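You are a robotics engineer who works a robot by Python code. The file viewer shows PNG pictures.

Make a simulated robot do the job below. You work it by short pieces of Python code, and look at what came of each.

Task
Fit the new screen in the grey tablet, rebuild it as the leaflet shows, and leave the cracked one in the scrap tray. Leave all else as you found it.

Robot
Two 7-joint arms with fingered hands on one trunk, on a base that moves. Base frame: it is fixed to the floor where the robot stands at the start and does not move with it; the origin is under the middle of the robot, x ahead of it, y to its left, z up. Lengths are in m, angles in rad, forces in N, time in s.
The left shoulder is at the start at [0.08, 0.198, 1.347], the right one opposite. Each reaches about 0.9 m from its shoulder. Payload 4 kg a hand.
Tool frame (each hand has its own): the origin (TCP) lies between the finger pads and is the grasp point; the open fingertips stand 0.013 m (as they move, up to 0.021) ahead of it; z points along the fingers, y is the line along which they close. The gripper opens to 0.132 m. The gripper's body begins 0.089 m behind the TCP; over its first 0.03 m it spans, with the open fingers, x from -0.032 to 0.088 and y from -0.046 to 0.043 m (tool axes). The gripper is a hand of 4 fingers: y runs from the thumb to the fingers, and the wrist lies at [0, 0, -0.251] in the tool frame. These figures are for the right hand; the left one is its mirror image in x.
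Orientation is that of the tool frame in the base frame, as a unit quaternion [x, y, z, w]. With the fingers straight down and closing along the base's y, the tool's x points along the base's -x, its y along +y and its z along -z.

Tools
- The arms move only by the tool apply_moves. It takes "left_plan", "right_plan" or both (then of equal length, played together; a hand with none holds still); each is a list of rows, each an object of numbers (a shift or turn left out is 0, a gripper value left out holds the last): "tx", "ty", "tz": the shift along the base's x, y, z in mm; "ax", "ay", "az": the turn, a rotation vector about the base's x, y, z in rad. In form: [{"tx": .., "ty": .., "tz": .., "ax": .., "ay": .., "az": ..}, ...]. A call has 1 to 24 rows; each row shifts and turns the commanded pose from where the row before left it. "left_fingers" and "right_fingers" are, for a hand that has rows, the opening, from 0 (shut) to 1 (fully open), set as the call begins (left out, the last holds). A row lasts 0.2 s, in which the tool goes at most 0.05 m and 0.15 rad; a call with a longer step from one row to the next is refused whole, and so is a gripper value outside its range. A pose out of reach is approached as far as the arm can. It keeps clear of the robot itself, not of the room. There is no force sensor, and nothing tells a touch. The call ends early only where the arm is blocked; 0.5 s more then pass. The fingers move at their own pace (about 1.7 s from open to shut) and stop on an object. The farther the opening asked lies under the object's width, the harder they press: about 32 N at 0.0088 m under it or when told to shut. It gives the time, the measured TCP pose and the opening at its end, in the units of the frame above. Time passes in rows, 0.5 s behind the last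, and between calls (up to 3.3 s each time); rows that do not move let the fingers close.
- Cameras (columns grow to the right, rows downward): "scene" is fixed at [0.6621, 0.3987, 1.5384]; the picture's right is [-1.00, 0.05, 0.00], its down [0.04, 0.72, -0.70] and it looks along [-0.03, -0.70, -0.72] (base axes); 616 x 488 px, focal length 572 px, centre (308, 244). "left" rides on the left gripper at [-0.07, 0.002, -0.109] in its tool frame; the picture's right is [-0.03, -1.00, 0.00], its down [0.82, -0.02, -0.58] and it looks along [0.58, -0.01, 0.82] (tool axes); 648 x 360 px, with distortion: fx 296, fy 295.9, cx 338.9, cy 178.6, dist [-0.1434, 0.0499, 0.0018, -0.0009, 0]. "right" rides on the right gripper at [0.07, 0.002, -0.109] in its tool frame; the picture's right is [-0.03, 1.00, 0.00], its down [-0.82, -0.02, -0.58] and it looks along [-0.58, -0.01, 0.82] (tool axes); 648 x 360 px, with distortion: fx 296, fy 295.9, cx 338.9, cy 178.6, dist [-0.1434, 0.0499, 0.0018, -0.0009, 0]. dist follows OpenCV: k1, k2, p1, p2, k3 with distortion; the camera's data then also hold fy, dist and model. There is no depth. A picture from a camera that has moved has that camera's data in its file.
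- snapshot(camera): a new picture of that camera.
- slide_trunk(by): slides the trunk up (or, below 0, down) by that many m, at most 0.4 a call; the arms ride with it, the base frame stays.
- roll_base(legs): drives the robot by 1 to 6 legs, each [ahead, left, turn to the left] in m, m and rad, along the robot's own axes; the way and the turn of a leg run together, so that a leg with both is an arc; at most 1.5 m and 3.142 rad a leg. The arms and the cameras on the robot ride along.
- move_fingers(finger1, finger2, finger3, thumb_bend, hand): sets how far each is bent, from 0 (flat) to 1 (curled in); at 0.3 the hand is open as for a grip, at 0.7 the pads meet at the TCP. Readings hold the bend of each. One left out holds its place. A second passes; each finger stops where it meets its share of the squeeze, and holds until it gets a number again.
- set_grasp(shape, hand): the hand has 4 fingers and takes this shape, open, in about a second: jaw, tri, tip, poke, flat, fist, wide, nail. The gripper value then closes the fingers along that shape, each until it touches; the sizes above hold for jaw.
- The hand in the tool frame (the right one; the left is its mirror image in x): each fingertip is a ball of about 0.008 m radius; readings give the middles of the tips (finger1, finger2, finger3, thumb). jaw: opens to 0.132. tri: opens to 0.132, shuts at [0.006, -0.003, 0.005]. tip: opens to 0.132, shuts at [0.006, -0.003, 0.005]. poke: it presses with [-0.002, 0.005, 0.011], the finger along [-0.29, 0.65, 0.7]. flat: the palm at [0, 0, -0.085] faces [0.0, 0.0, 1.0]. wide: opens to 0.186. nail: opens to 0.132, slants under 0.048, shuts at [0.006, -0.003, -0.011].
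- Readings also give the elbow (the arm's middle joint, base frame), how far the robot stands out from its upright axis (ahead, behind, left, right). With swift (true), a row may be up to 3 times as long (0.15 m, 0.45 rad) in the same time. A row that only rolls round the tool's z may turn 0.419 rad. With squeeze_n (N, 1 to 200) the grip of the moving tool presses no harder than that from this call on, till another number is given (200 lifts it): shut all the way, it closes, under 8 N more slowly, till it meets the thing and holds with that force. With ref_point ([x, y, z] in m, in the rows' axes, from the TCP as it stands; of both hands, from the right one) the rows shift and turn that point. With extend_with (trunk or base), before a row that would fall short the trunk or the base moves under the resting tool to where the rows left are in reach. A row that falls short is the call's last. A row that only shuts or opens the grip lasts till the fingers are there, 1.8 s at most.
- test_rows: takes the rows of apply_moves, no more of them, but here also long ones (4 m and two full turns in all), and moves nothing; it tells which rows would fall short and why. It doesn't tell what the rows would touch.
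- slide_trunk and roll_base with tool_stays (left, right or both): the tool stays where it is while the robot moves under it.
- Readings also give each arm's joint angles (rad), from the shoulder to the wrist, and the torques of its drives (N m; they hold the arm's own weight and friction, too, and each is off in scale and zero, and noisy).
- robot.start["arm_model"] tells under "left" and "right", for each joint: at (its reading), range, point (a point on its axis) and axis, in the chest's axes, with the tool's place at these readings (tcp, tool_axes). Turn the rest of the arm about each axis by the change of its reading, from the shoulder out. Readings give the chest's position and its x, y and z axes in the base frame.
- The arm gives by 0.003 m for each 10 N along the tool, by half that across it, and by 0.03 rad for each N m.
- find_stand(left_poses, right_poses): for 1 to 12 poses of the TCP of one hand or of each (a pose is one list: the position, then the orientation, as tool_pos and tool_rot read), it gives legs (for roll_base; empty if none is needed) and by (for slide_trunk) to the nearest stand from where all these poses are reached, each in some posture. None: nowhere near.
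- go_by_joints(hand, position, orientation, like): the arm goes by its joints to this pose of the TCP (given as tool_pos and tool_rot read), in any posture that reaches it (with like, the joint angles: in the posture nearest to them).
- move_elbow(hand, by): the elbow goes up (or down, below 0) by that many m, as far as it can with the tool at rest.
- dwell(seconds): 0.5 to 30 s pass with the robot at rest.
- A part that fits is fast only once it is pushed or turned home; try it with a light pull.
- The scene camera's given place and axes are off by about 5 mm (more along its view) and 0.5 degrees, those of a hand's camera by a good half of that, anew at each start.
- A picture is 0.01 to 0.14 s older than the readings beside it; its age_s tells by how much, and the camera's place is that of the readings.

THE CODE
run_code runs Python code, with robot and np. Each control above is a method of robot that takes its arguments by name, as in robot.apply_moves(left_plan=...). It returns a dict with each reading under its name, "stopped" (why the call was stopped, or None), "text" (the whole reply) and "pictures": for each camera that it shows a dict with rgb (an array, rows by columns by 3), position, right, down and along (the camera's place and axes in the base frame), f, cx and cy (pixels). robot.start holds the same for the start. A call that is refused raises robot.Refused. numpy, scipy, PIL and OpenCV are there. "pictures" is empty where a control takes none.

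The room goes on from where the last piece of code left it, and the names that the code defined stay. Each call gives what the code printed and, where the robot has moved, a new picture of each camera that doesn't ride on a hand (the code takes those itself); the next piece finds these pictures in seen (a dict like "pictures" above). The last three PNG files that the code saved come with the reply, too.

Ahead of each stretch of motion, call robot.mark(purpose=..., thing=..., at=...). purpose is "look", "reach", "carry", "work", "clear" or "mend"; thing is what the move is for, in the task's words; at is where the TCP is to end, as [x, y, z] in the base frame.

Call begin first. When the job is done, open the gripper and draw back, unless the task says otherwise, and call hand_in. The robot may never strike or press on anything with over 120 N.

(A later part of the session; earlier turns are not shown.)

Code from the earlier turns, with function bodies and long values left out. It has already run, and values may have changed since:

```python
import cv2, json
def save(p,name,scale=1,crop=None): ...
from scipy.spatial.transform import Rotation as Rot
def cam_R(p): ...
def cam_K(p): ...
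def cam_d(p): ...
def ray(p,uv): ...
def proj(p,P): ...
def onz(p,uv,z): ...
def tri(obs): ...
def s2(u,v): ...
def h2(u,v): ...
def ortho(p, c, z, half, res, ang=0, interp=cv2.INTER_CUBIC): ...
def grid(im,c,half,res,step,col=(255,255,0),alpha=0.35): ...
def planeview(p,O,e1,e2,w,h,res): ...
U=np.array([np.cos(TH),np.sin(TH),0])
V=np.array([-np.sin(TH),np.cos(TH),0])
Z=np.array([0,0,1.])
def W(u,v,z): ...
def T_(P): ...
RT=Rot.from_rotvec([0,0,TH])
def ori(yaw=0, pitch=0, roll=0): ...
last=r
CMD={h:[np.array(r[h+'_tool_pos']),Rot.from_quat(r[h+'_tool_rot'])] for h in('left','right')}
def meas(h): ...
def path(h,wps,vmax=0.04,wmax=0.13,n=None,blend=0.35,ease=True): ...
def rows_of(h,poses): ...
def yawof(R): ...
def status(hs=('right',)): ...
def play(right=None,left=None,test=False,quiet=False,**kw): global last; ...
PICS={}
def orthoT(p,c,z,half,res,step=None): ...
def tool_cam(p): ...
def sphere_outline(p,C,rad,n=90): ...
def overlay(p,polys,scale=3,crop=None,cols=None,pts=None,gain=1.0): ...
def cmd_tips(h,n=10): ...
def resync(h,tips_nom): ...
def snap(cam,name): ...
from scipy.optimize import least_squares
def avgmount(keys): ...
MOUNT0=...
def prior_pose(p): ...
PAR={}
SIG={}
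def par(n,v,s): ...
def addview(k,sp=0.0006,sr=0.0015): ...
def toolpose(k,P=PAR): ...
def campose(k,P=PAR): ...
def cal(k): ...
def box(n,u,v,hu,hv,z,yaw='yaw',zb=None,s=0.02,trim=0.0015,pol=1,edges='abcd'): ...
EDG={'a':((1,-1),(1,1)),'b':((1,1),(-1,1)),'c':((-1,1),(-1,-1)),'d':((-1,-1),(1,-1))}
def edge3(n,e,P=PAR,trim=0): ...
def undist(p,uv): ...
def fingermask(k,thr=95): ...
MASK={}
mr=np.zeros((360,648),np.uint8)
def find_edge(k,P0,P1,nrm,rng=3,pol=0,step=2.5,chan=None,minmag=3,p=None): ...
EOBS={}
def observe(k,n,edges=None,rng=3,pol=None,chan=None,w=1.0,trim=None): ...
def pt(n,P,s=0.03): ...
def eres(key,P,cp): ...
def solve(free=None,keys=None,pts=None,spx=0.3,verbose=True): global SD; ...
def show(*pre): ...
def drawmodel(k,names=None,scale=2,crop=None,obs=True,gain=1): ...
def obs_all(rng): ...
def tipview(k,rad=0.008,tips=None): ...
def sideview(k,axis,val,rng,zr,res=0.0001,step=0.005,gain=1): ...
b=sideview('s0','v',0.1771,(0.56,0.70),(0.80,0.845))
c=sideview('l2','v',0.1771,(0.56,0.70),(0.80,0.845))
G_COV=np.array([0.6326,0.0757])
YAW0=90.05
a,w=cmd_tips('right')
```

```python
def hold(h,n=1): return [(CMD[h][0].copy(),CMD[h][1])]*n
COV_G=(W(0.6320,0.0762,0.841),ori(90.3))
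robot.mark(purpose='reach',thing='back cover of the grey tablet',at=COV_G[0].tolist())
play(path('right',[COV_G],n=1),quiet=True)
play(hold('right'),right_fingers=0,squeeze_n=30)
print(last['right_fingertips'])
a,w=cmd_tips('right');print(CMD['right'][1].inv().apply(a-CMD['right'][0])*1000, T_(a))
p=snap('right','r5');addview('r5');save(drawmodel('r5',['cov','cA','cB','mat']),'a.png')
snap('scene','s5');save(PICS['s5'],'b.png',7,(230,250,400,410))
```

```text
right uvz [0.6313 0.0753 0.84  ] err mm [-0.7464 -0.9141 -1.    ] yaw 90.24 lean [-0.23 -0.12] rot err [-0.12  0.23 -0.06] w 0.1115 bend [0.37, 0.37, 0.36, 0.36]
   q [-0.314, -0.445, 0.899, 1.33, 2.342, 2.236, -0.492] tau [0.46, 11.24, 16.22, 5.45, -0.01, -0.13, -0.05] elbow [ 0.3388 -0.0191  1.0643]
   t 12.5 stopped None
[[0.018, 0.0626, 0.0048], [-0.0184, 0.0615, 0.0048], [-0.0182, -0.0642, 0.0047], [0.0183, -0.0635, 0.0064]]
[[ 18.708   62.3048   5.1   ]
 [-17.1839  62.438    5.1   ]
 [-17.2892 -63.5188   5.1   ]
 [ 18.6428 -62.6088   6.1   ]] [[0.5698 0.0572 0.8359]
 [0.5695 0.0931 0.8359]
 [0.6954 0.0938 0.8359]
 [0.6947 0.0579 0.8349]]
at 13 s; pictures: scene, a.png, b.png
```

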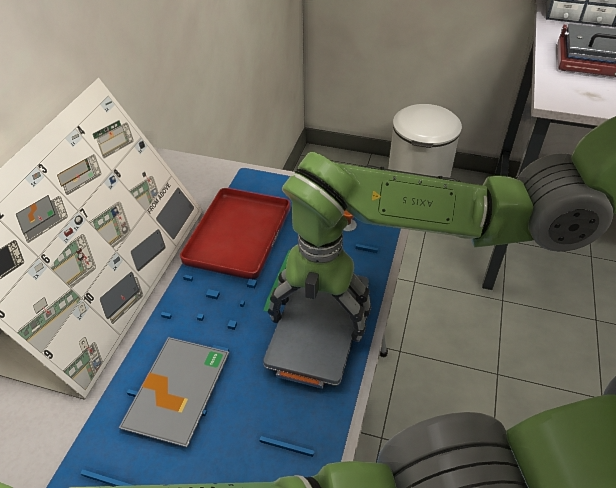

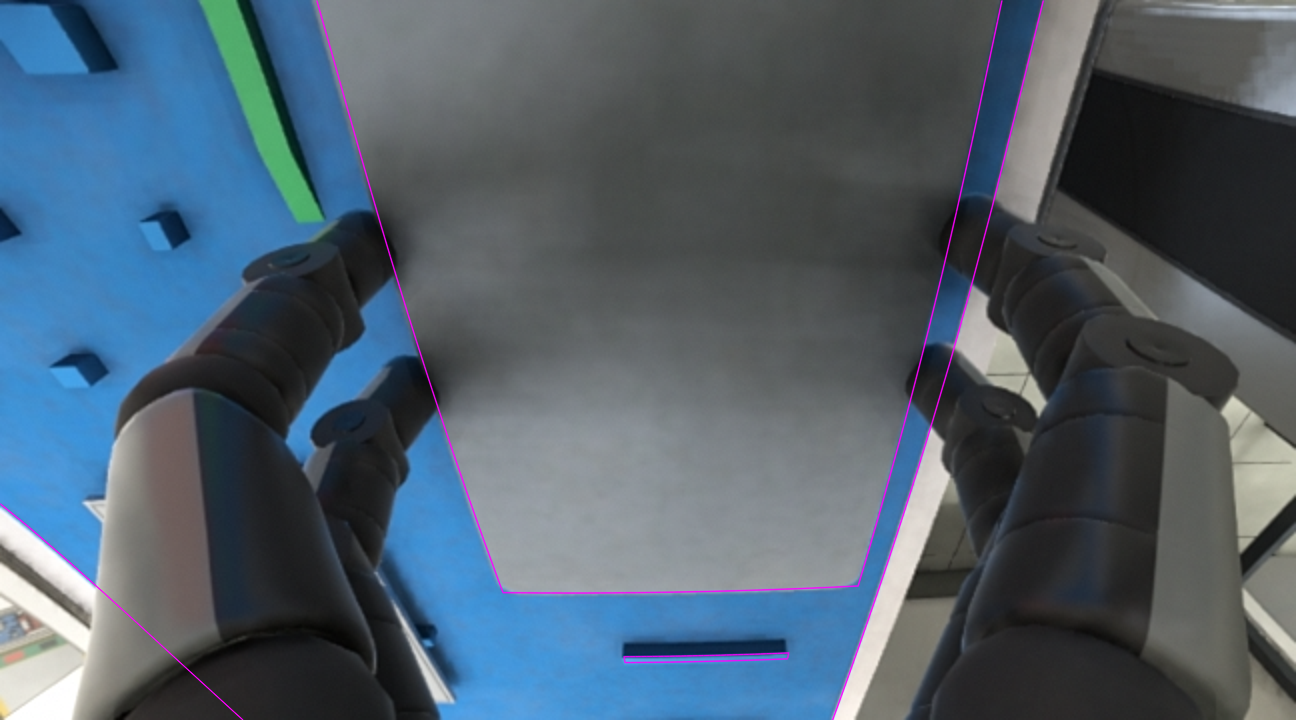

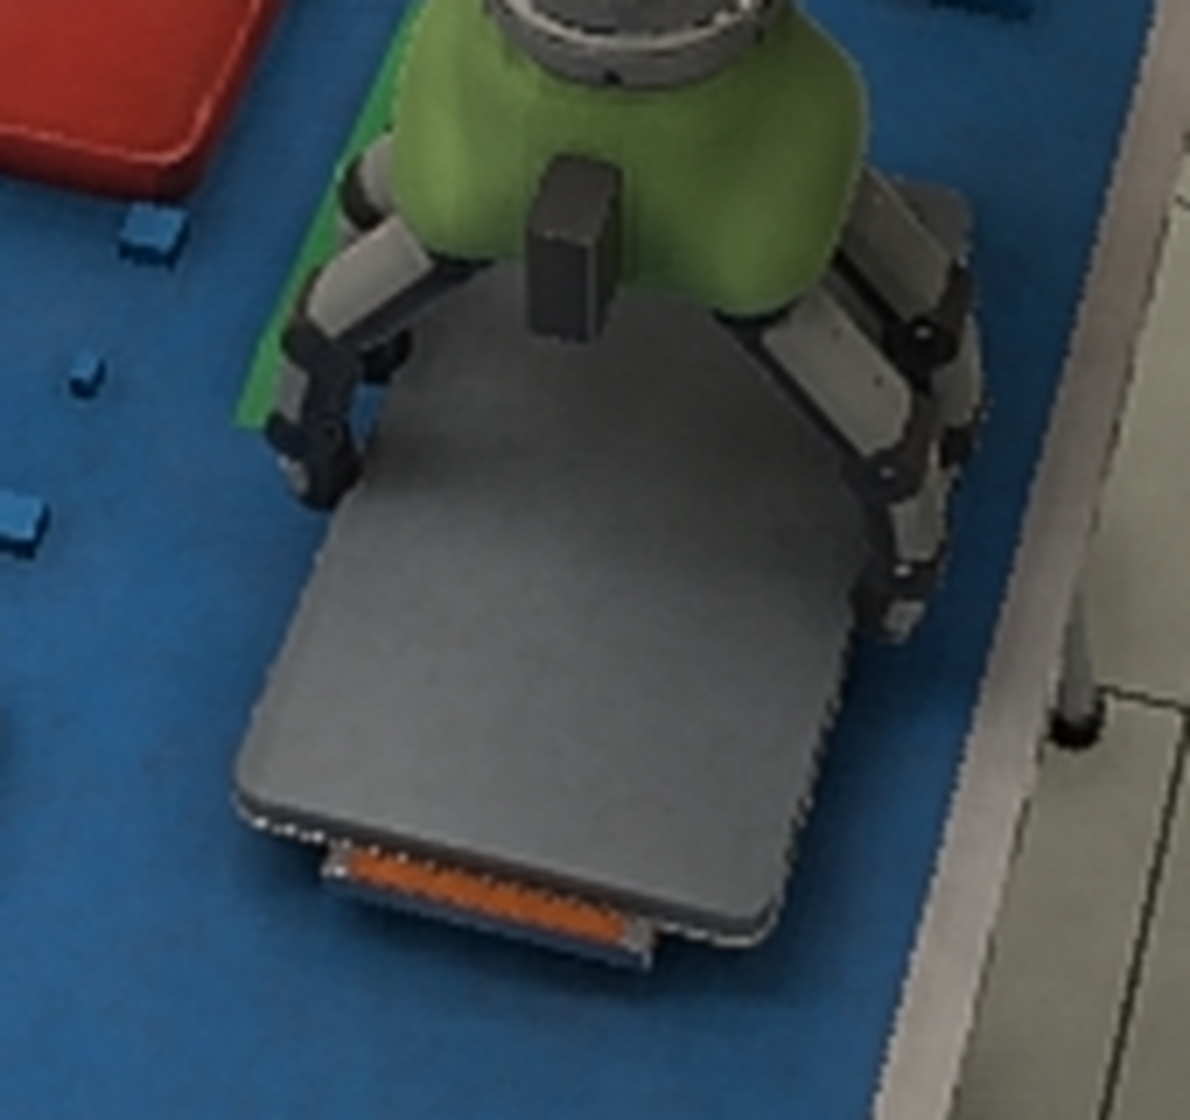

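```python
def rel(h,du=0,dv=0,dz=0,n=1):
    p,R=CMD[h];return [(p+W(du,dv,dz)*(i+1)/n,R) for i in range(n)]
robot.mark(purpose='work',thing='back cover of the grey tablet',at=(COV_G[0]+[0,0,0.007]).tolist())
play(rel('right',dz=0.007,n=4))
print(last['right_fingertips'])
p=snap('right','r6');addview('r6');save(drawmodel('r6',['cov','cA','cB','mat']),'a.png')
snap('scene','s6');save(PICS['s6'],'b.png',7,(230,250,400,410))
```

```text
right uvz [0.6327 0.0756 0.8479] err mm [ 0.7359 -0.6096 -0.1   ] yaw 90.24 lean [-0.13 -0.19] rot err [-0.19  0.13 -0.06] w 0.1089 bend [0.37, 0.37, 0.36, 0.37]
   q [-0.314, -0.45, 0.922, 1.33, 2.325, 2.264, -0.51] tau [0.28, 9.78, 15.29, 5.13, -0.01, 0.02, -0.02] elbow [ 0.3416 -0.0183  1.0645]
   t 13.7 stopped None
[[0.0186, 0.062, 0.0061], [-0.0181, 0.0623, 0.0062], [-0.0186, -0.0625, 0.0061], [0.0183, -0.0635, 0.0064]]
at 14 s; pictures: scene, a.png, b.png
```

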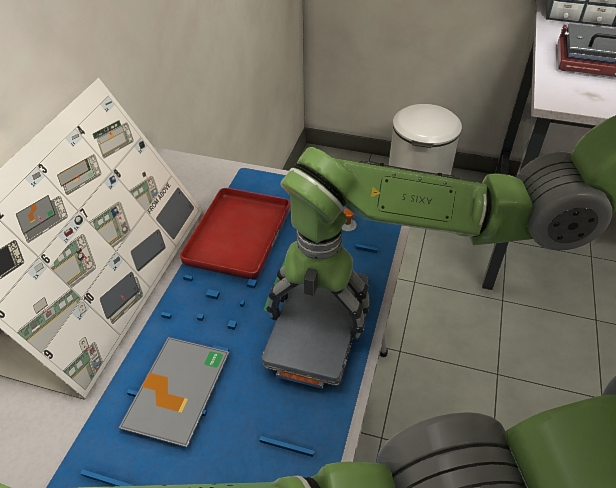

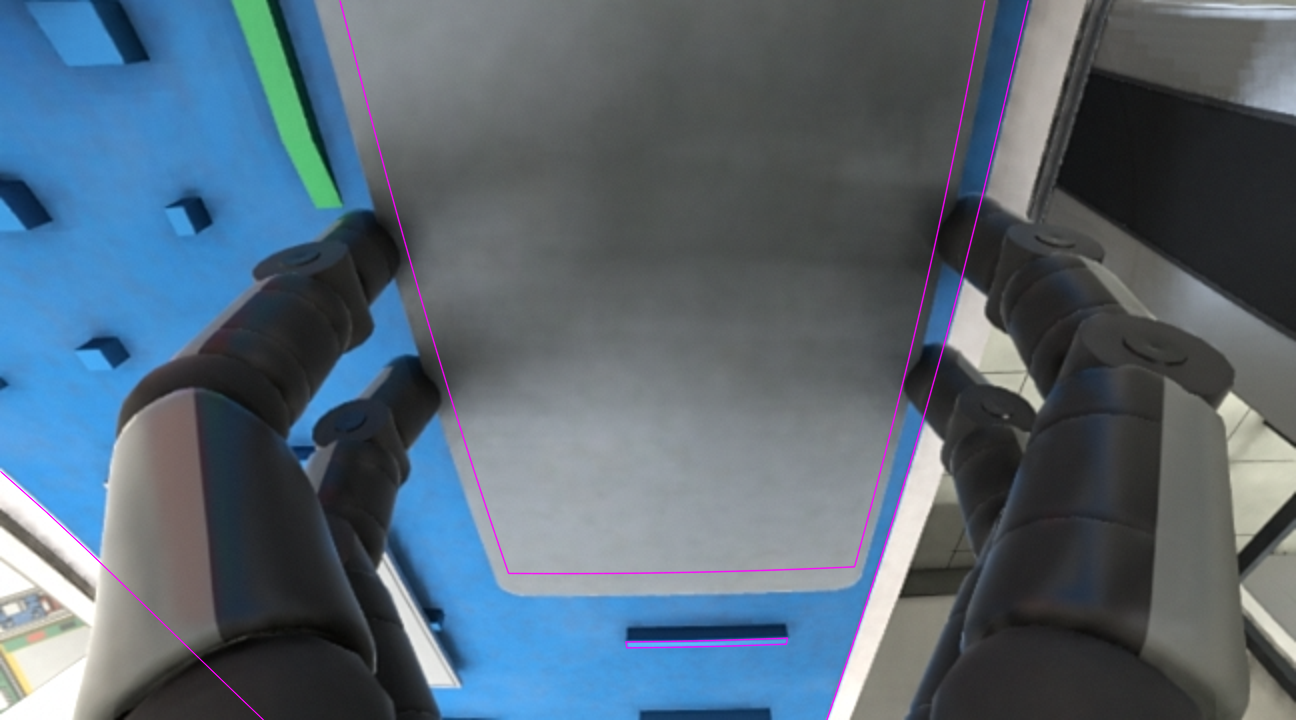

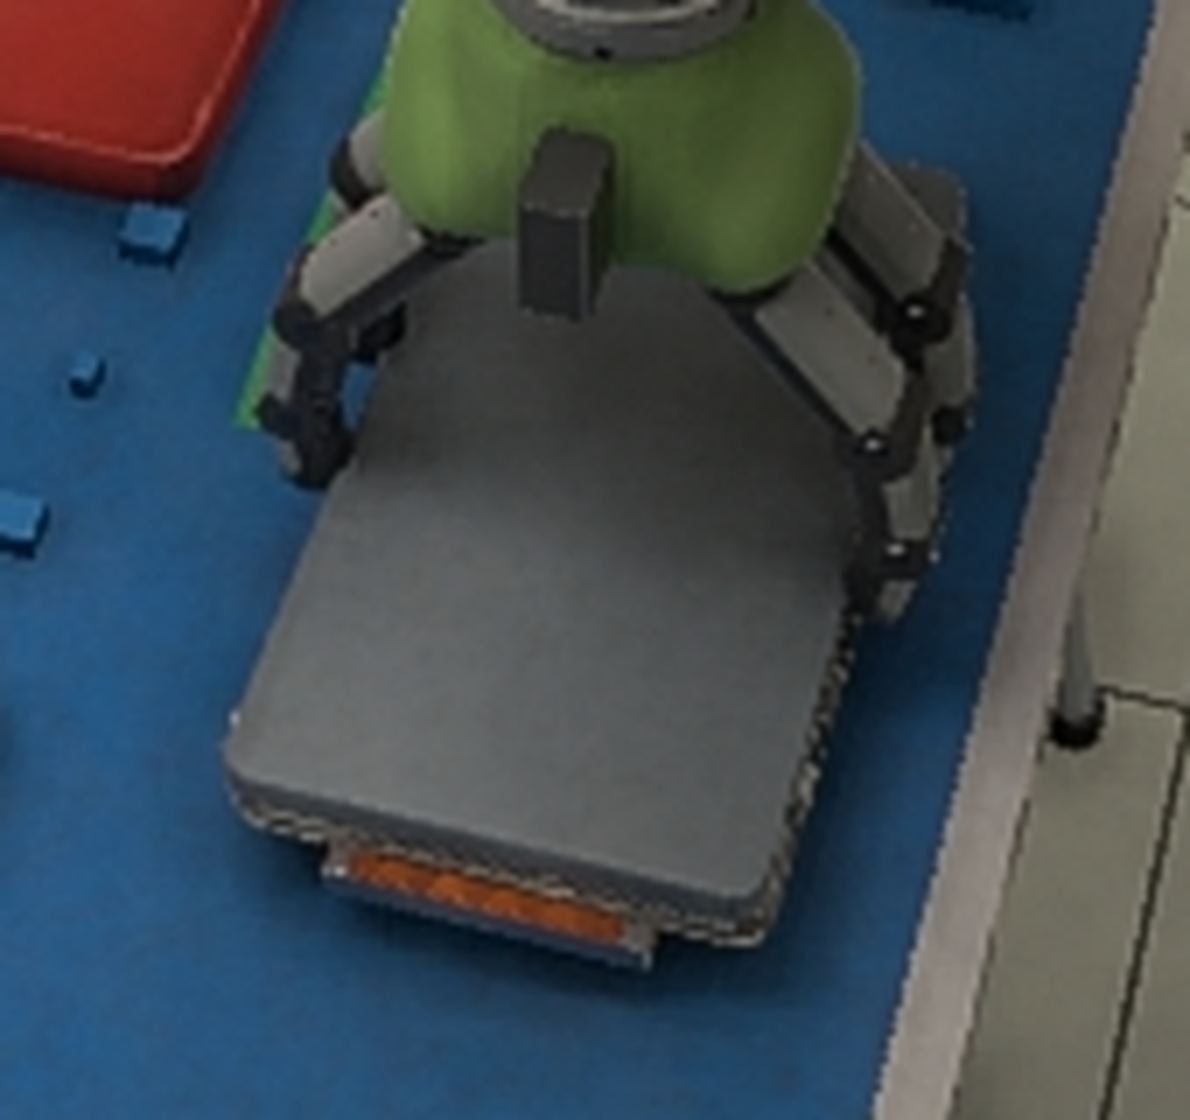

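```python
def fit_inhand(k,hu,hv,init,edges='abc',rngs=(6,3,1.5),chan=[1,0,0],pol=1,trim=0.01,tilt=True,draw=None,pts=[],prior=None):
    # pose of a rectangle (half sizes hu along tool y, hv along tool x) in a frame at the TCP with axes like (u,v,z) when yaw=90
    p=dict(PICS[k]);h=p['cam'];m=np.array([PAR[f'm_{h}{i}'] for i in range(6)]);mp,mR=MOUNT0[h]
    A=(RT.inv()*ori(90)).as_matrix()
    o=A@(mp+m[:3]);R=A@mR.as_matrix()@cv2.Rodrigues(m[3:])[0]
    p['position']=o;p['right'],p['down'],p['along']=R.T
    x=np.array(init,float)
    def e3(x,e,tr=0):
        Rm=cv2.Rodrigues(x[3:6])[0];q=[x[:3]+Rm@np.array([s*hu,t*hv,0]) for s,t in EDG[e]]
        d=(q[1]-q[0])/np.linalg.norm(q[1]-q[0])
        return q[0]+d*tr,q[1]-d*tr,Rm@{'a':[1,0,0],'b':[0,1,0],'c':[-1,0,0],'d':[0,-1,0]}[e]
    x0=x.copy();sg=np.array(prior if prior is not None else [.01,.01,.01]+([.02,.02] if tilt else [1e-4,1e-4])+[.05])
    for rng in rngs:
        ob={e:find_edge(k,*e3(x,e,trim),rng,pol,chan=chan,p=p) for e in edges};un={e:undist(p,ob[e]) for e in ob if len(ob[e])}
        def f(y):
            r=[]
            for e in un:
                P0,P1,_=e3(y,e);l=np.cross(R.T@(P0-o),R.T@(P1-o));l/=np.hypot(l[0],l[1]);r.append((un[e]@l[:2]+l[2])*296/0.3)
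            for X,uv in pts: r.append((proj(p,y[:3]+cv2.Rodrigues(y[3:6])[0]@np.array(X))[0]-uv)/0.2)
            return np.concatenate(r+[(y-x0)/sg])
        so=least_squares(f,x,loss='cauchy',f_scale=1.5,x_scale=1e-3);x=so.x
    print(k,'in hand: uvz mm',(x[:3]*1e3).round(2),'rot deg',np.degrees(x[3:]).round(2),'n',{e:len(ob[e]) for e in ob},'med res px %.2f'%(np.median(np.abs(so.fun))*.3))
    if draw:
        polys=[]
        for e in 'abcd':
            P0,P1,_=e3(x,e);uv=proj(p,P0+np.linspace(0,1,30)[:,None]*(P1-P0));uv=uv[uv[:,0]>-1e3]
            if len(uv)>1: polys.append(uv)
        im=overlay(p,polys,2)
        for e in ob:
            for q in ob[e]: q=(q+.5)*2-.5; cv2.circle(im,(int(q[0]*16),int(q[1]*16)),20,(255,255,0),-1,cv2.LINE_AA,4)
        save(im,draw)
    return x
def rowmask(k,bands):
    m=np.zeros((360,648),np.uint8)
    for a,b in bands: m[a:b]=1
    MASK[k]=m
for k in('r5','r6'):
    rowmask(k,[(90,150),(165,218)])
    x=fit_inhand(k,0.0577,0.1014,[0,0,-0.004,0,0,0],draw='a.png')
COV_IH=x
```

```text
r5 in hand: uvz mm [ 0.83  0.5  -3.2 ] rot deg [ 0.07 -0.02 -0.13] n {'a': 24, 'b': 40, 'c': 23} med res px 0.08
r6 in hand: uvz mm [ 0.78  0.48 -3.45] rot deg [ 0.49 -0.01 -0.08] n {'a': 24, 'b': 40, 'c': 23} med res px 0.08
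at 14 s; pictures: a.png
```

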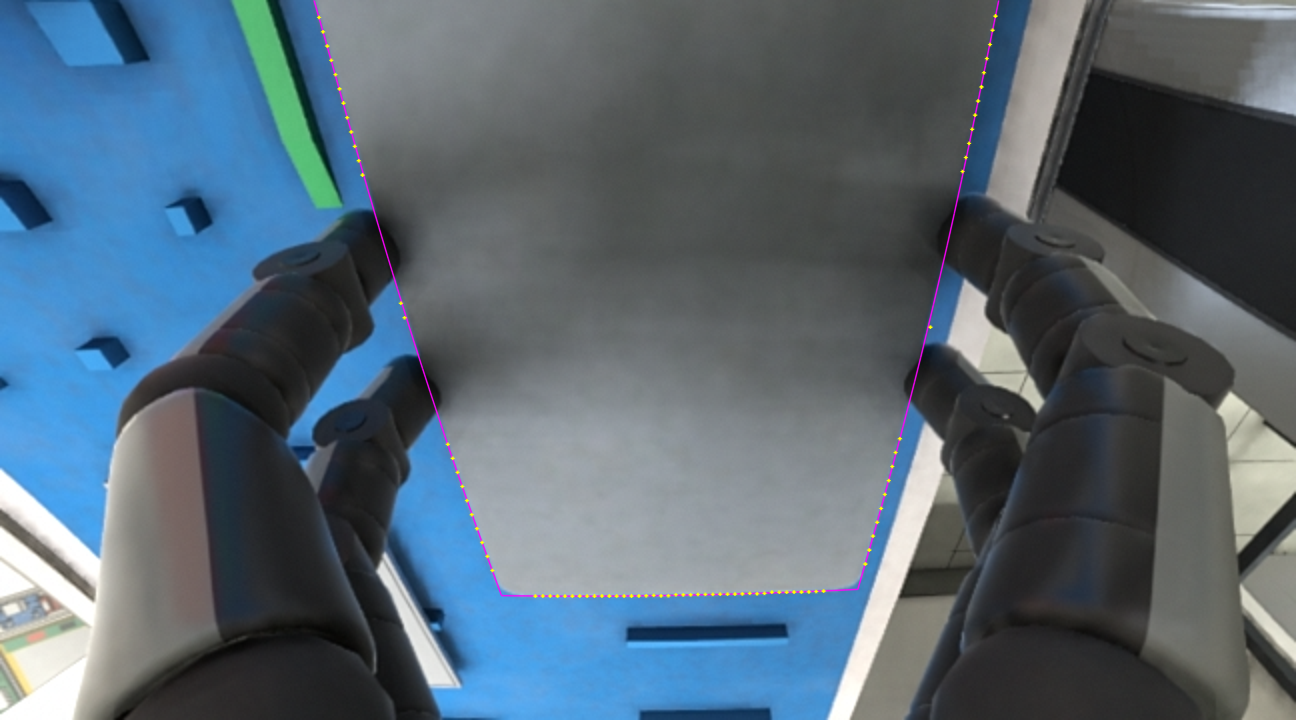

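```python
CP=np.array([0.6216-0.0008,0.3215-0.0005])
pR=path('right',[(W(0.632,0.080,0.872),ori(90.2)),(W(CP[0],CP[1]-0.01,0.868),ori(90.2)),(W(*CP,0.845),ori(90.2)),(W(*CP,0.8225),ori(90.2))],vmax=0.028)
t=play(pR,test=True);print(len(pR))
if 'short' not in t['text']:
    robot.mark(purpose='carry',thing='back cover of the grey tablet',at=W(*CP,0.815).tolist())
    play(pR)
    p=snap('right','r7');addview('r7');rowmask('r7',[(90,150),(165,218)]);x=fit_inhand('r7',0.0577,0.1014,COV_IH,draw='a.png')
    snap('scene','s7');save(PICS['s7'],'b.png',5,(150,240,400,488))
```

```text
every row is in reach
right fingertips at the last pose, as now bent (base frame): [[0.627, 0.102, 0.816], [0.639, 0.136, 0.816], [0.757, 0.095, 0.816], [0.745, 0.061, 0.816]]
13
right uvz [0.621  0.3194 0.8233] err mm [ 0.2046 -1.6065  0.8   ] yaw 90.24 lean [-0.23 -0.12] rot err [-0.12  0.23  0.04] w 0.1088 bend [0.38, 0.38, 0.37, 0.37]
   q [-0.843, 0.15, 0.545, 0.984, 2.442, 2.07, 0.134] tau [0.6, 19.34, 16.92, 5.32, 0.13, -0.08, 0.01] elbow [0.415  0.0893 1.0746]
   t 16.7 stopped None
r7 in hand: uvz mm [ 0.82  0.49 -4.06] rot deg [ 0.48 -0.01  0.23] n {'a': 24, 'b': 0, 'c': 24} med res px 0.07
at 17 s; pictures: scene, a.png, b.png
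```

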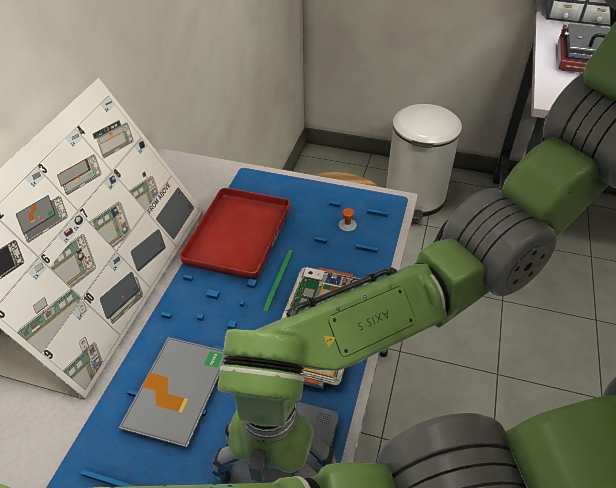

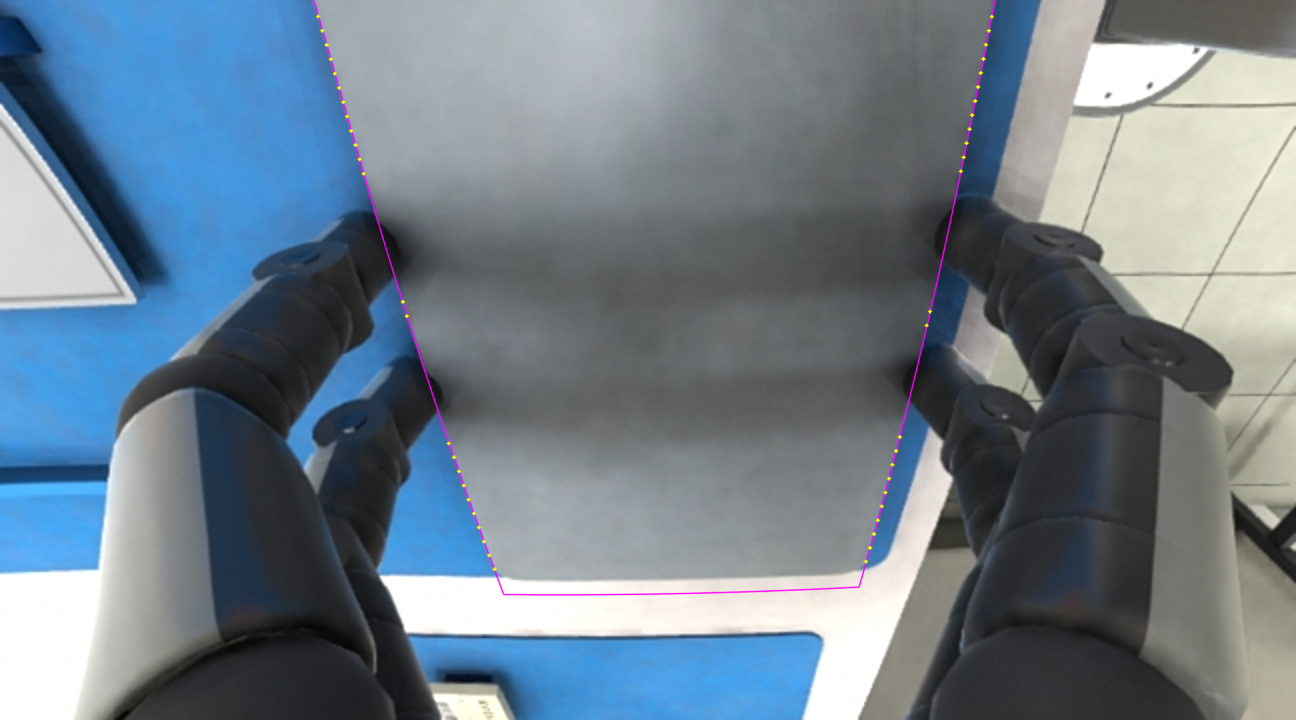

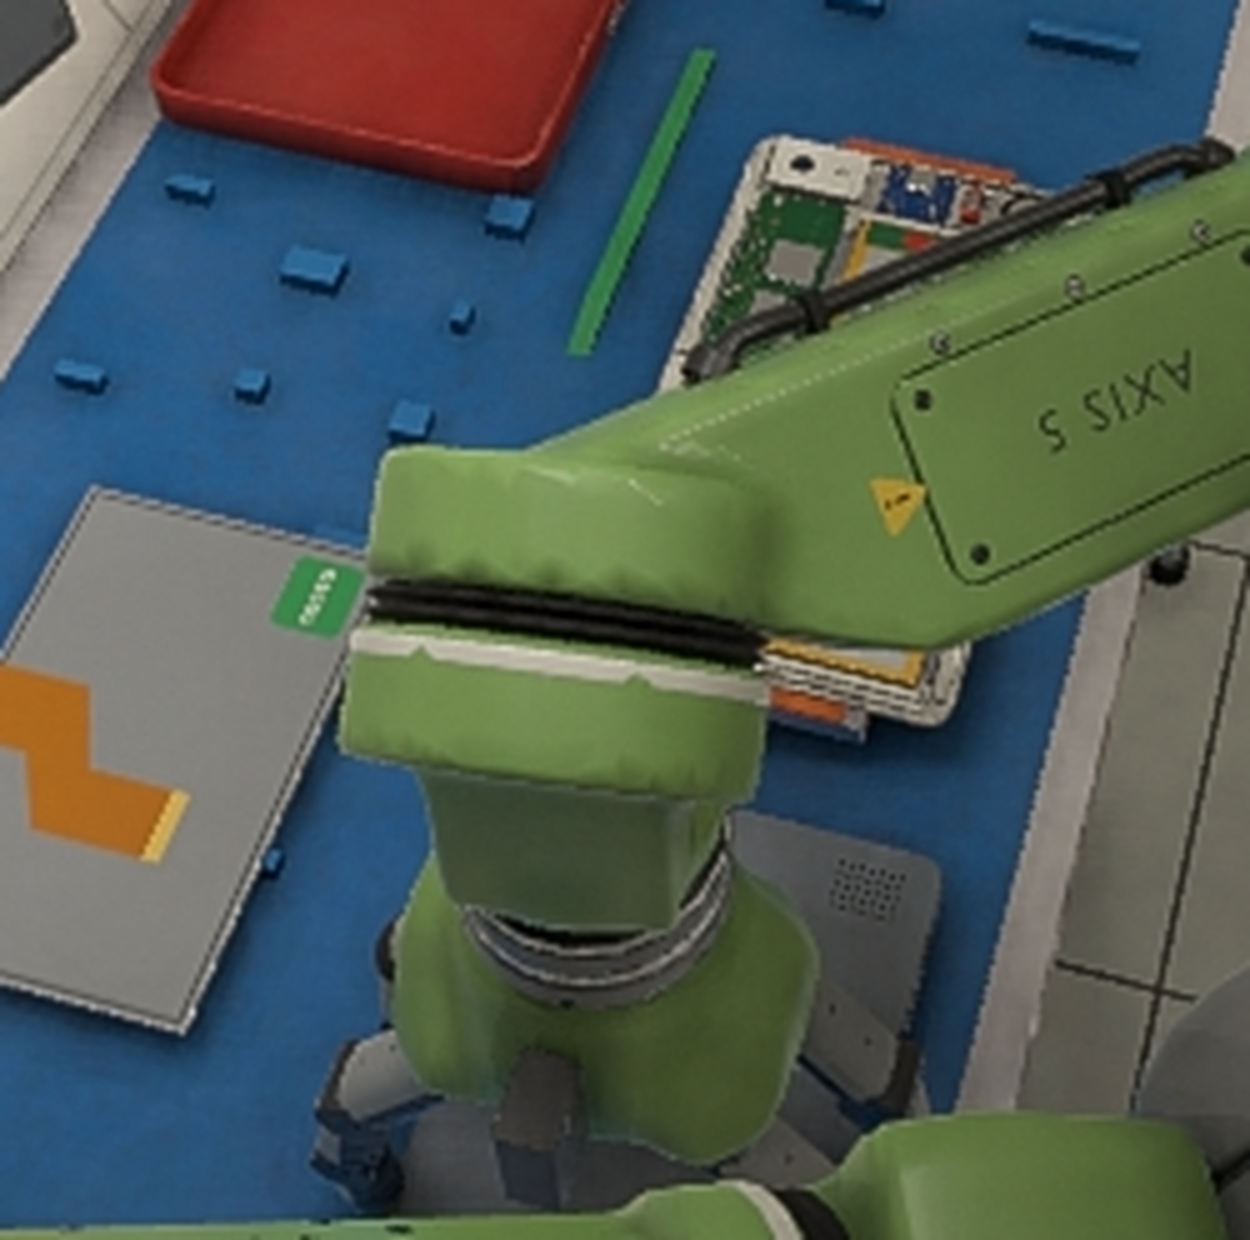

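```python
x0=COV_IH.copy();x0[1]-=0.007
x=fit_inhand('r7',0.0577,0.1014,x0,pol=0,draw='a.png')
print(last['right_fingertips'])
p=cal('s7');tp,tR=toolpose('r7');A=(RT.inv()*ori(90)).as_matrix()
def ih2w(k,x,X): 
    tp,tR=toolpose(k);A=(RT.inv()*ori(90)).as_matrix();return tp+(tR@A.T@(x[:3]+np.array(X)@cv2.Rodrigues(x[3:6])[0].T).T).T
C=ih2w('r7',x,[[.0577,-.1014,0],[-.0577,-.1014,0],[-.0577,.1014,0]]);print(T_(C))
sp=ih2w('r7',x,[[PAR['spk_u']-PAR['cov_u'],PAR['spk_v']-PAR['cov_v'],0]])
save(overlay(p,[proj(p,C)],8,(270,360,380,470),pts=proj(p,sp)),'b.png')
save(PICS['r7'],'c.png',5,(200,230,480,330))
```

```text
r7 in hand: uvz mm [ 0.88 -7.18 -4.09] rot deg [0.49 0.05 0.23] n {'a': 23, 'b': 40, 'c': 23} med res px 0.07
[[0.0178, 0.0617, 0.0063], [-0.0181, 0.0623, 0.0062], [-0.0186, -0.0625, 0.0061], [0.0183, -0.0635, 0.0064]]
[[0.6805 0.2125 0.8176]
 [0.5651 0.2115 0.818 ]
 [0.5634 0.4143 0.8194]]
at 17 s; pictures: a.png, b.png, c.png
```

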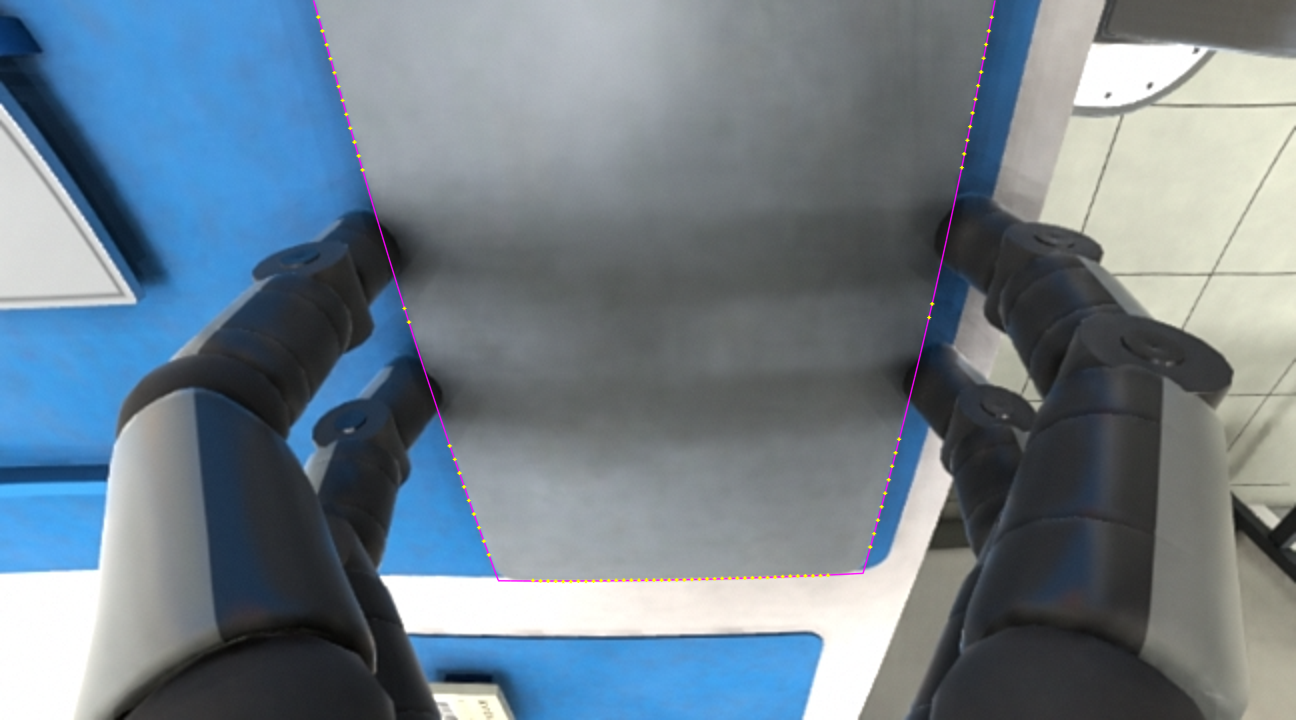

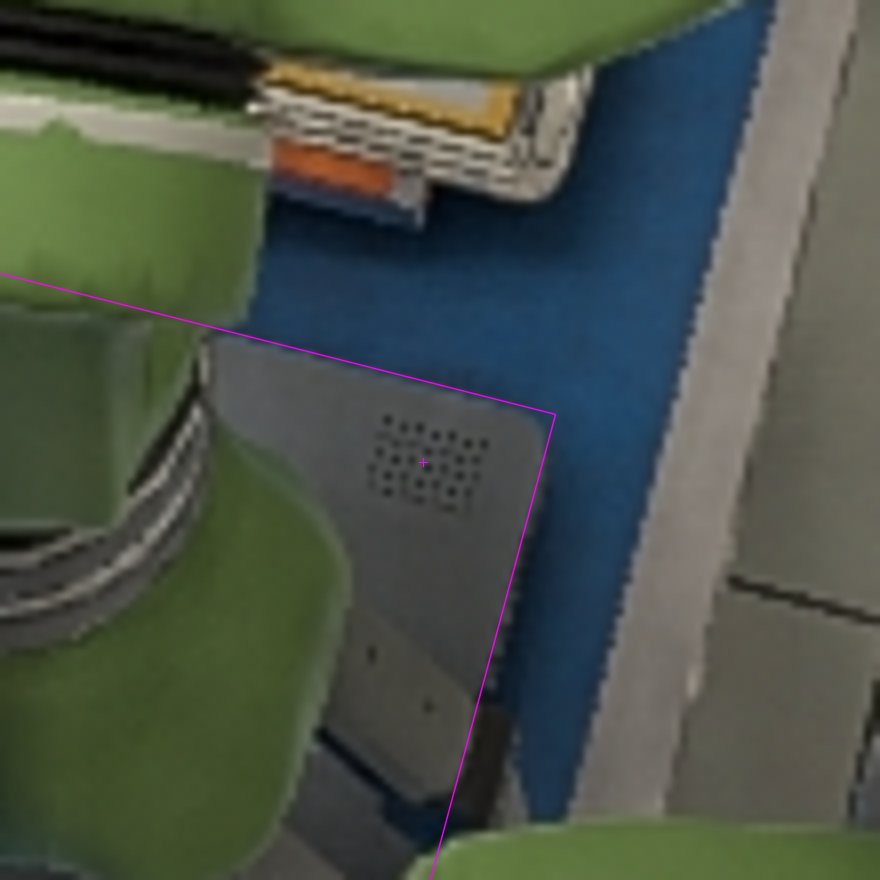

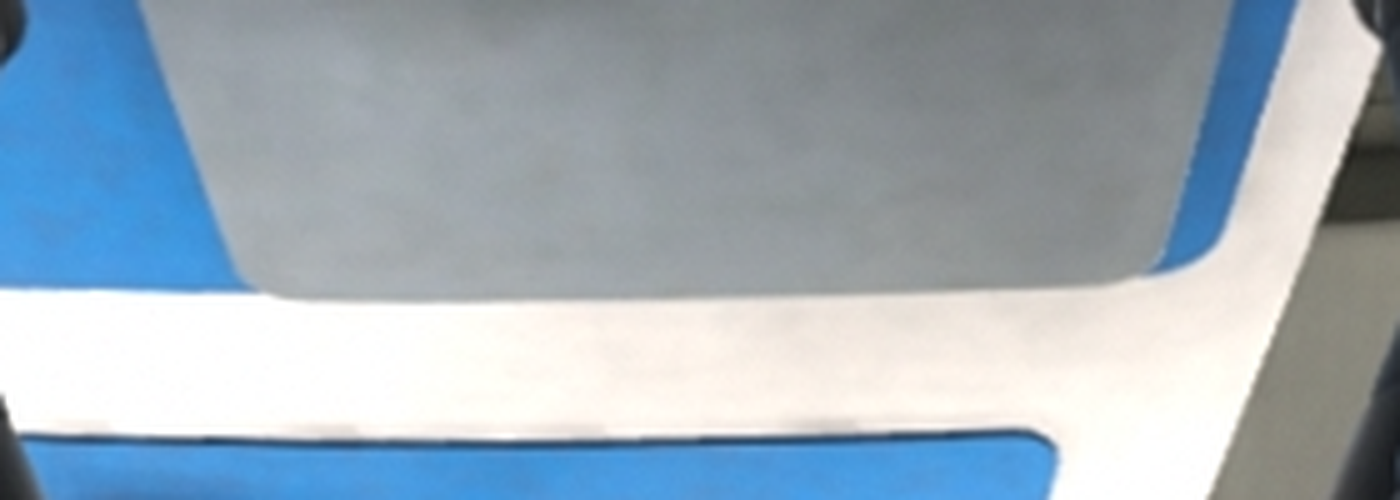

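```python
COV_IH=x
play(rel('right',dz=-0.0035,n=2))
p=snap('right','r8');addview('r8');rowmask('r8',[(90,150),(165,218)]);x=fit_inhand('r8',0.0577,0.1014,COV_IH,pol=0,draw='a.png')
def locate(k,obs,rngs=(3,1.5),mask=None,sp=0.002,sr=0.005):
    for i in range(6): SIG[f'v_{k}_{i}']=sp if i<3 else sr
    for rng in rngs:
        for n,e,kw in obs: observe(k,n,e,rng=rng,**kw)
        solve(free=[f'v_{k}_'],keys=[q for q in EOBS if q[0]==k],pts=[],verbose=False)
    tp,tR=toolpose(k);Rr=Rot.from_matrix(tR);zt=RT.inv().apply(Rr.apply([0,0,1]))
    print(k,'located uvz',T_(tp),'vs cmd mm',(T_(tp-PICS[k]['cp'])*1e3).round(2),'yaw %.2f'%yawof(Rr),'lean',np.degrees(zt[:2]).round(2),'sd',[round(SD[f'v_{k}_{i}'],2) for i in range(6)])
    return tp,Rr
```

```text
right uvz [0.6207 0.3213 0.8188] err mm [-0.1369  0.2865 -0.2   ] yaw 90.24 lean [-0.23 -0.12] rot err [-0.12  0.23  0.04] w 0.1088 bend [0.38, 0.38, 0.37, 0.37]
   q [-0.843, 0.154, 0.536, 0.983, 2.449, 2.058, 0.141] tau [0.3, 19.24, 16.8, 5.69, 0.08, -0.13, 0.07] elbow [0.4143 0.0899 1.0767]
   t 17.3 stopped None
r8 in hand: uvz mm [ 0.98 -5.08 -4.08] rot deg [0.48 0.26 0.22] n {'a': 23, 'b': 40, 'c': 23} med res px 0.06
at 17 s; pictures: scene, a.png
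```

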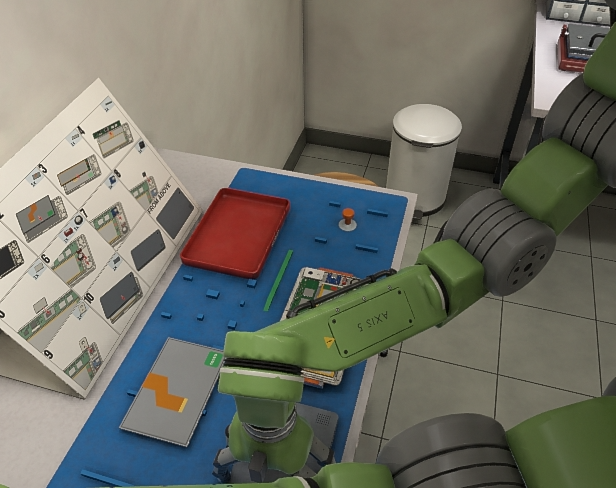

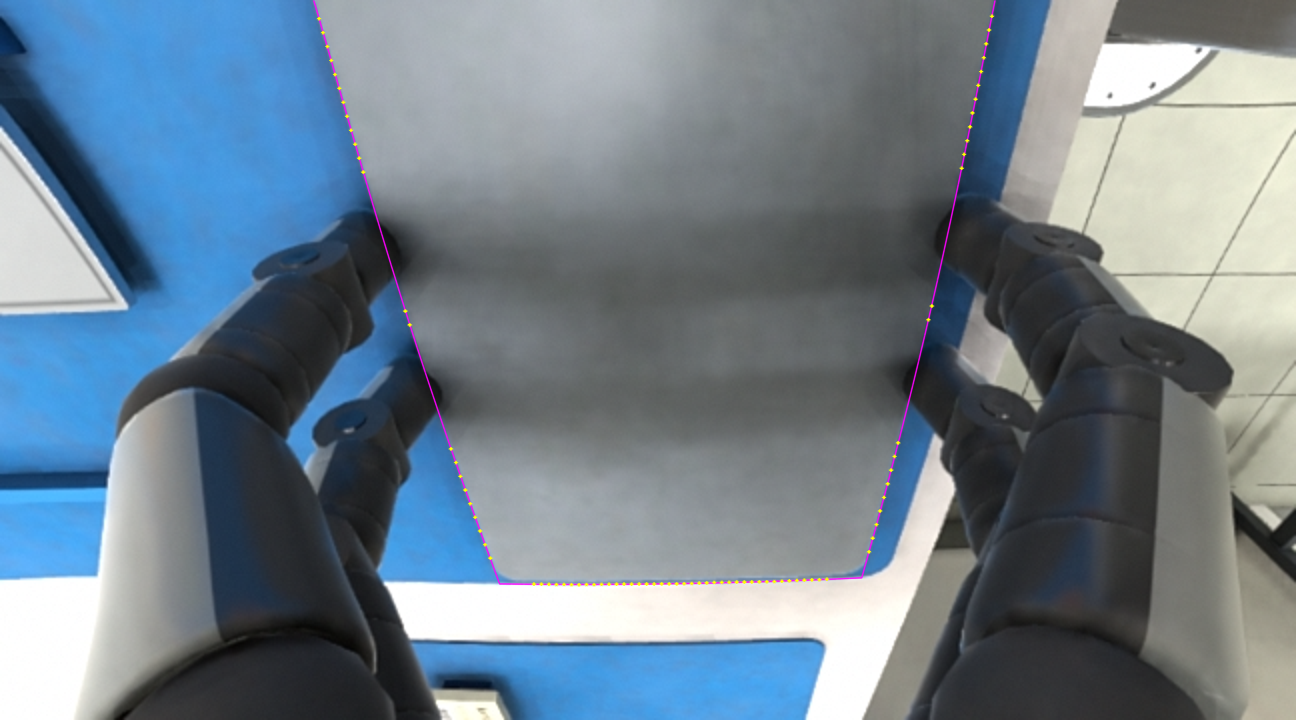

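```python
play(rel('right',dz=-0.003,n=2))
p=snap('right','r9');addview('r9');rowmask('r9',[(90,150),(165,218)]);x=fit_inhand('r9',0.0577,0.1014,COV_IH,pol=1,rngs=(1.5,1.5),draw='a.png')
print(last['right_fingertips'])
```

```text
right uvz [0.6214 0.3205 0.8158] err mm [ 0.5697 -0.5263 -0.2   ] yaw 90.24 lean [-0.13 -0.19] rot err [-0.19  0.13  0.04] w 0.1088 bend [0.38, 0.38, 0.37, 0.37]
   q [-0.845, 0.155, 0.527, 0.981, 2.456, 2.046, 0.15] tau [0.06, 18.76, 16.77, 5.44, 0.03, -0.05, 0.05] elbow [0.4153 0.0933 1.0754]
   t 17.9 stopped None
r9 in hand: uvz mm [ 0.95 -6.63 -4.09] rot deg [0.49 0.18 0.24] n {'a': 23, 'b': 40, 'c': 23} med res px 0.08
[[0.0178, 0.0617, 0.0063], [-0.0181, 0.0623, 0.0062], [-0.0186, -0.0625, 0.0061], [0.0183, -0.0635, 0.0064]]
at 18 s; pictures: scene, a.png
```

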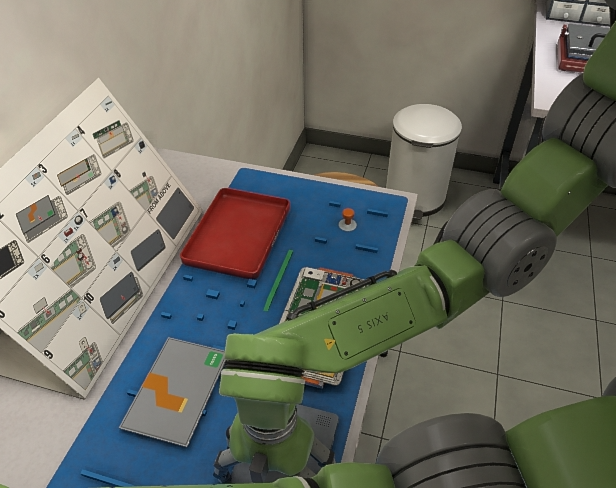

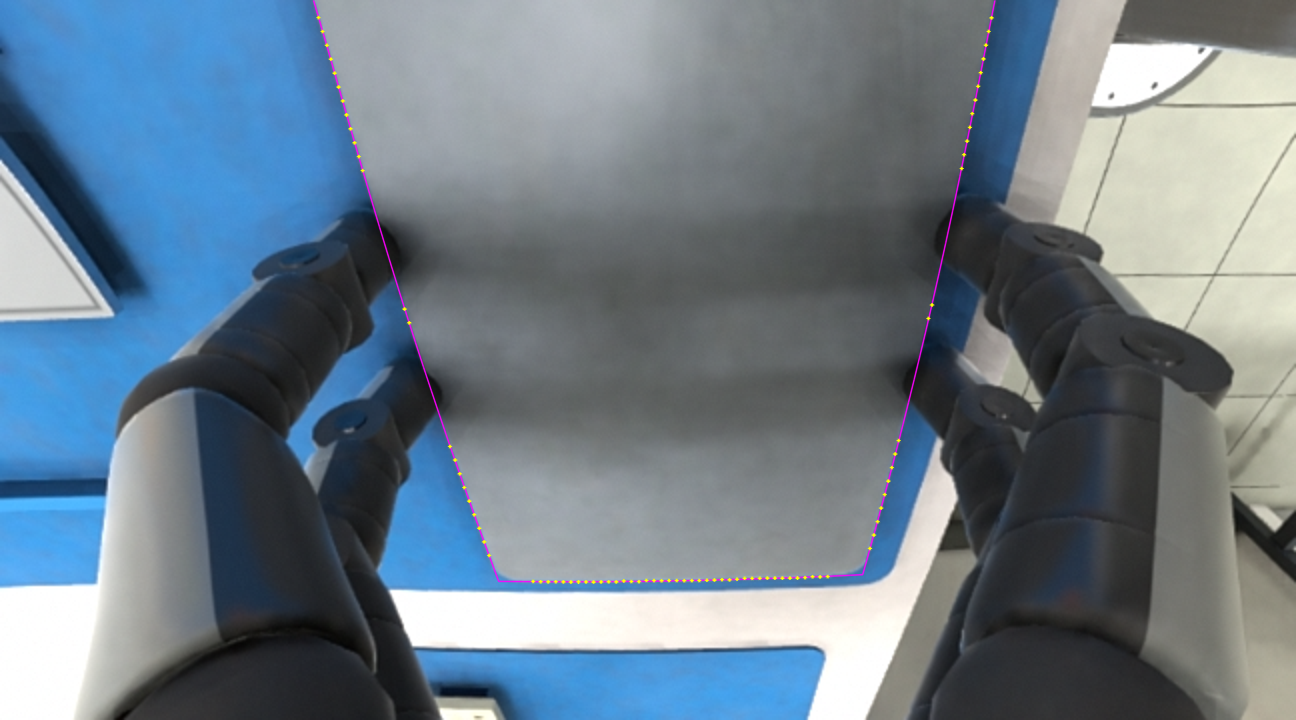

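```python
robot.mark(purpose='clear',thing='back cover of the grey tablet',at=CMD['right'][0].tolist())
play(hold('right'),right_fingers=0.96)
p=snap('right','r10');addview('r10');rowmask('r10',[]);x=fit_inhand('r10',0.0577,0.1014,x,pol=1,rngs=(3,1.5),draw='a.png')
COV_PARK=(CMD['right'][0].copy(),CMD['right'][1]);COV_PARK_IH=x
print(last['right_fingertips'])
```

```text
right uvz [0.6213 0.3204 0.8161] err mm [ 0.4753 -0.5592  0.1   ] yaw 90.24 lean [-0.13 -0.19] rot err [-0.19  0.13  0.04] w 0.1266 bend [0.32, 0.32, 0.31, 0.32]
   q [-0.845, 0.155, 0.527, 0.981, 2.456, 2.046, 0.15] tau [0.52, 19.31, 16.17, 5.33, 0.01, 0.01, 0.03] elbow [0.4153 0.0933 1.0754]
   t 19.1 stopped None
r10 in hand: uvz mm [ 0.81 -6.65 -5.02] rot deg [ 0.13 -0.05  0.2 ] n {'a': 40, 'b': 40, 'c': 40} med res px 0.07
[[0.0183, 0.0715, 0.0049], [-0.0179, 0.0716, 0.0047], [-0.018, -0.0728, 0.0051], [0.0183, -0.0712, 0.006]]
at 19 s; pictures: scene, a.png
```

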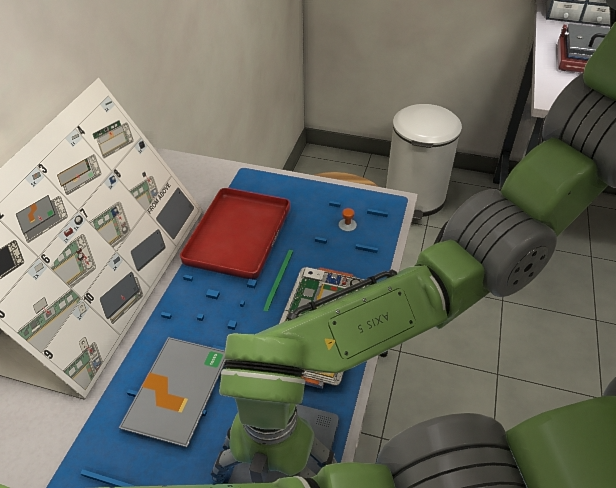

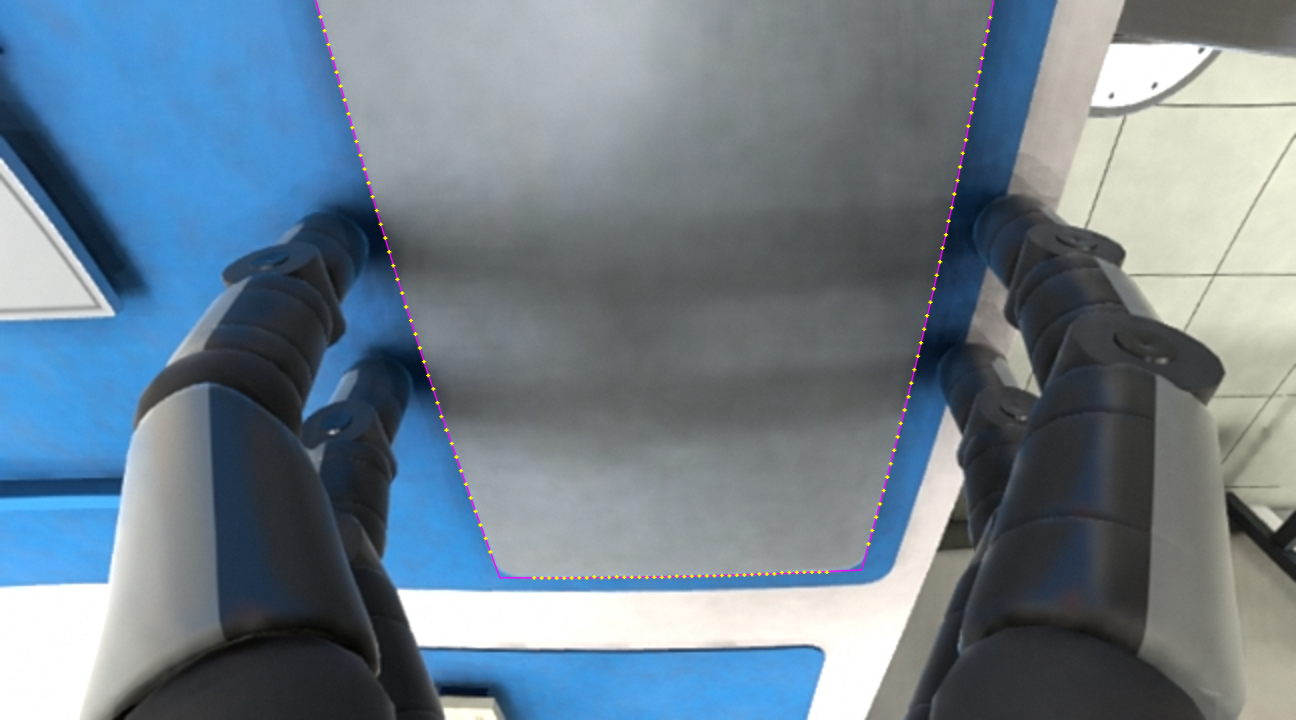

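```python
pR=path('right',[(W(*CP,0.865),ori(90.2)),(W(0.63,0.22,0.90),ori(90.2)),(W(0.635,0.025,0.895),ori(90.2))],vmax=0.04)
t=play(pR,test=True);print(len(pR))
if 'short' not in t['text']:
    robot.mark(purpose='reach',thing='main board and battery of the grey tablet',at=W(0.635,0.025,0.895).tolist())
    play(pR,right_fingers=1.0)
    p=snap('right','r11');addview('r11');MASK['r11']=mr;save(p,'a.png',2.5)
    snap('scene','s11');save(PICS['s11'],'b.png',8,(240,255,390,405))
    save(orthoT(cal('r11'),(0.632,0.075),0.833,(0.07,0.115),0.00014,0.01),'c.png')
```

```text
every row is in reach
right fingertips at the last pose, as now bent (base frame): [[0.535, -0.18, 0.89], [0.546, -0.145, 0.89], [0.681, -0.192, 0.89], [0.67, -0.226, 0.889]]
11
right uvz [0.634  0.0232 0.8963] err mm [-0.9637 -1.7959  1.3   ] yaw 90.24 lean [-0.25  0.04] rot err [0.04 0.25 0.04] w 0.1318 bend [0.3, 0.3, 0.3, 0.3]
   q [-0.159, -0.546, 1.075, 1.365, 2.213, 2.429, -0.778] tau [-0.36, 9.25, 15.59, 5.01, -0.03, 0.02, 0.0] elbow [ 0.3367 -0.0284  1.0869]
   t 21.8 stopped None
at 22 s; pictures: scene, a.png, b.png, c.png
```

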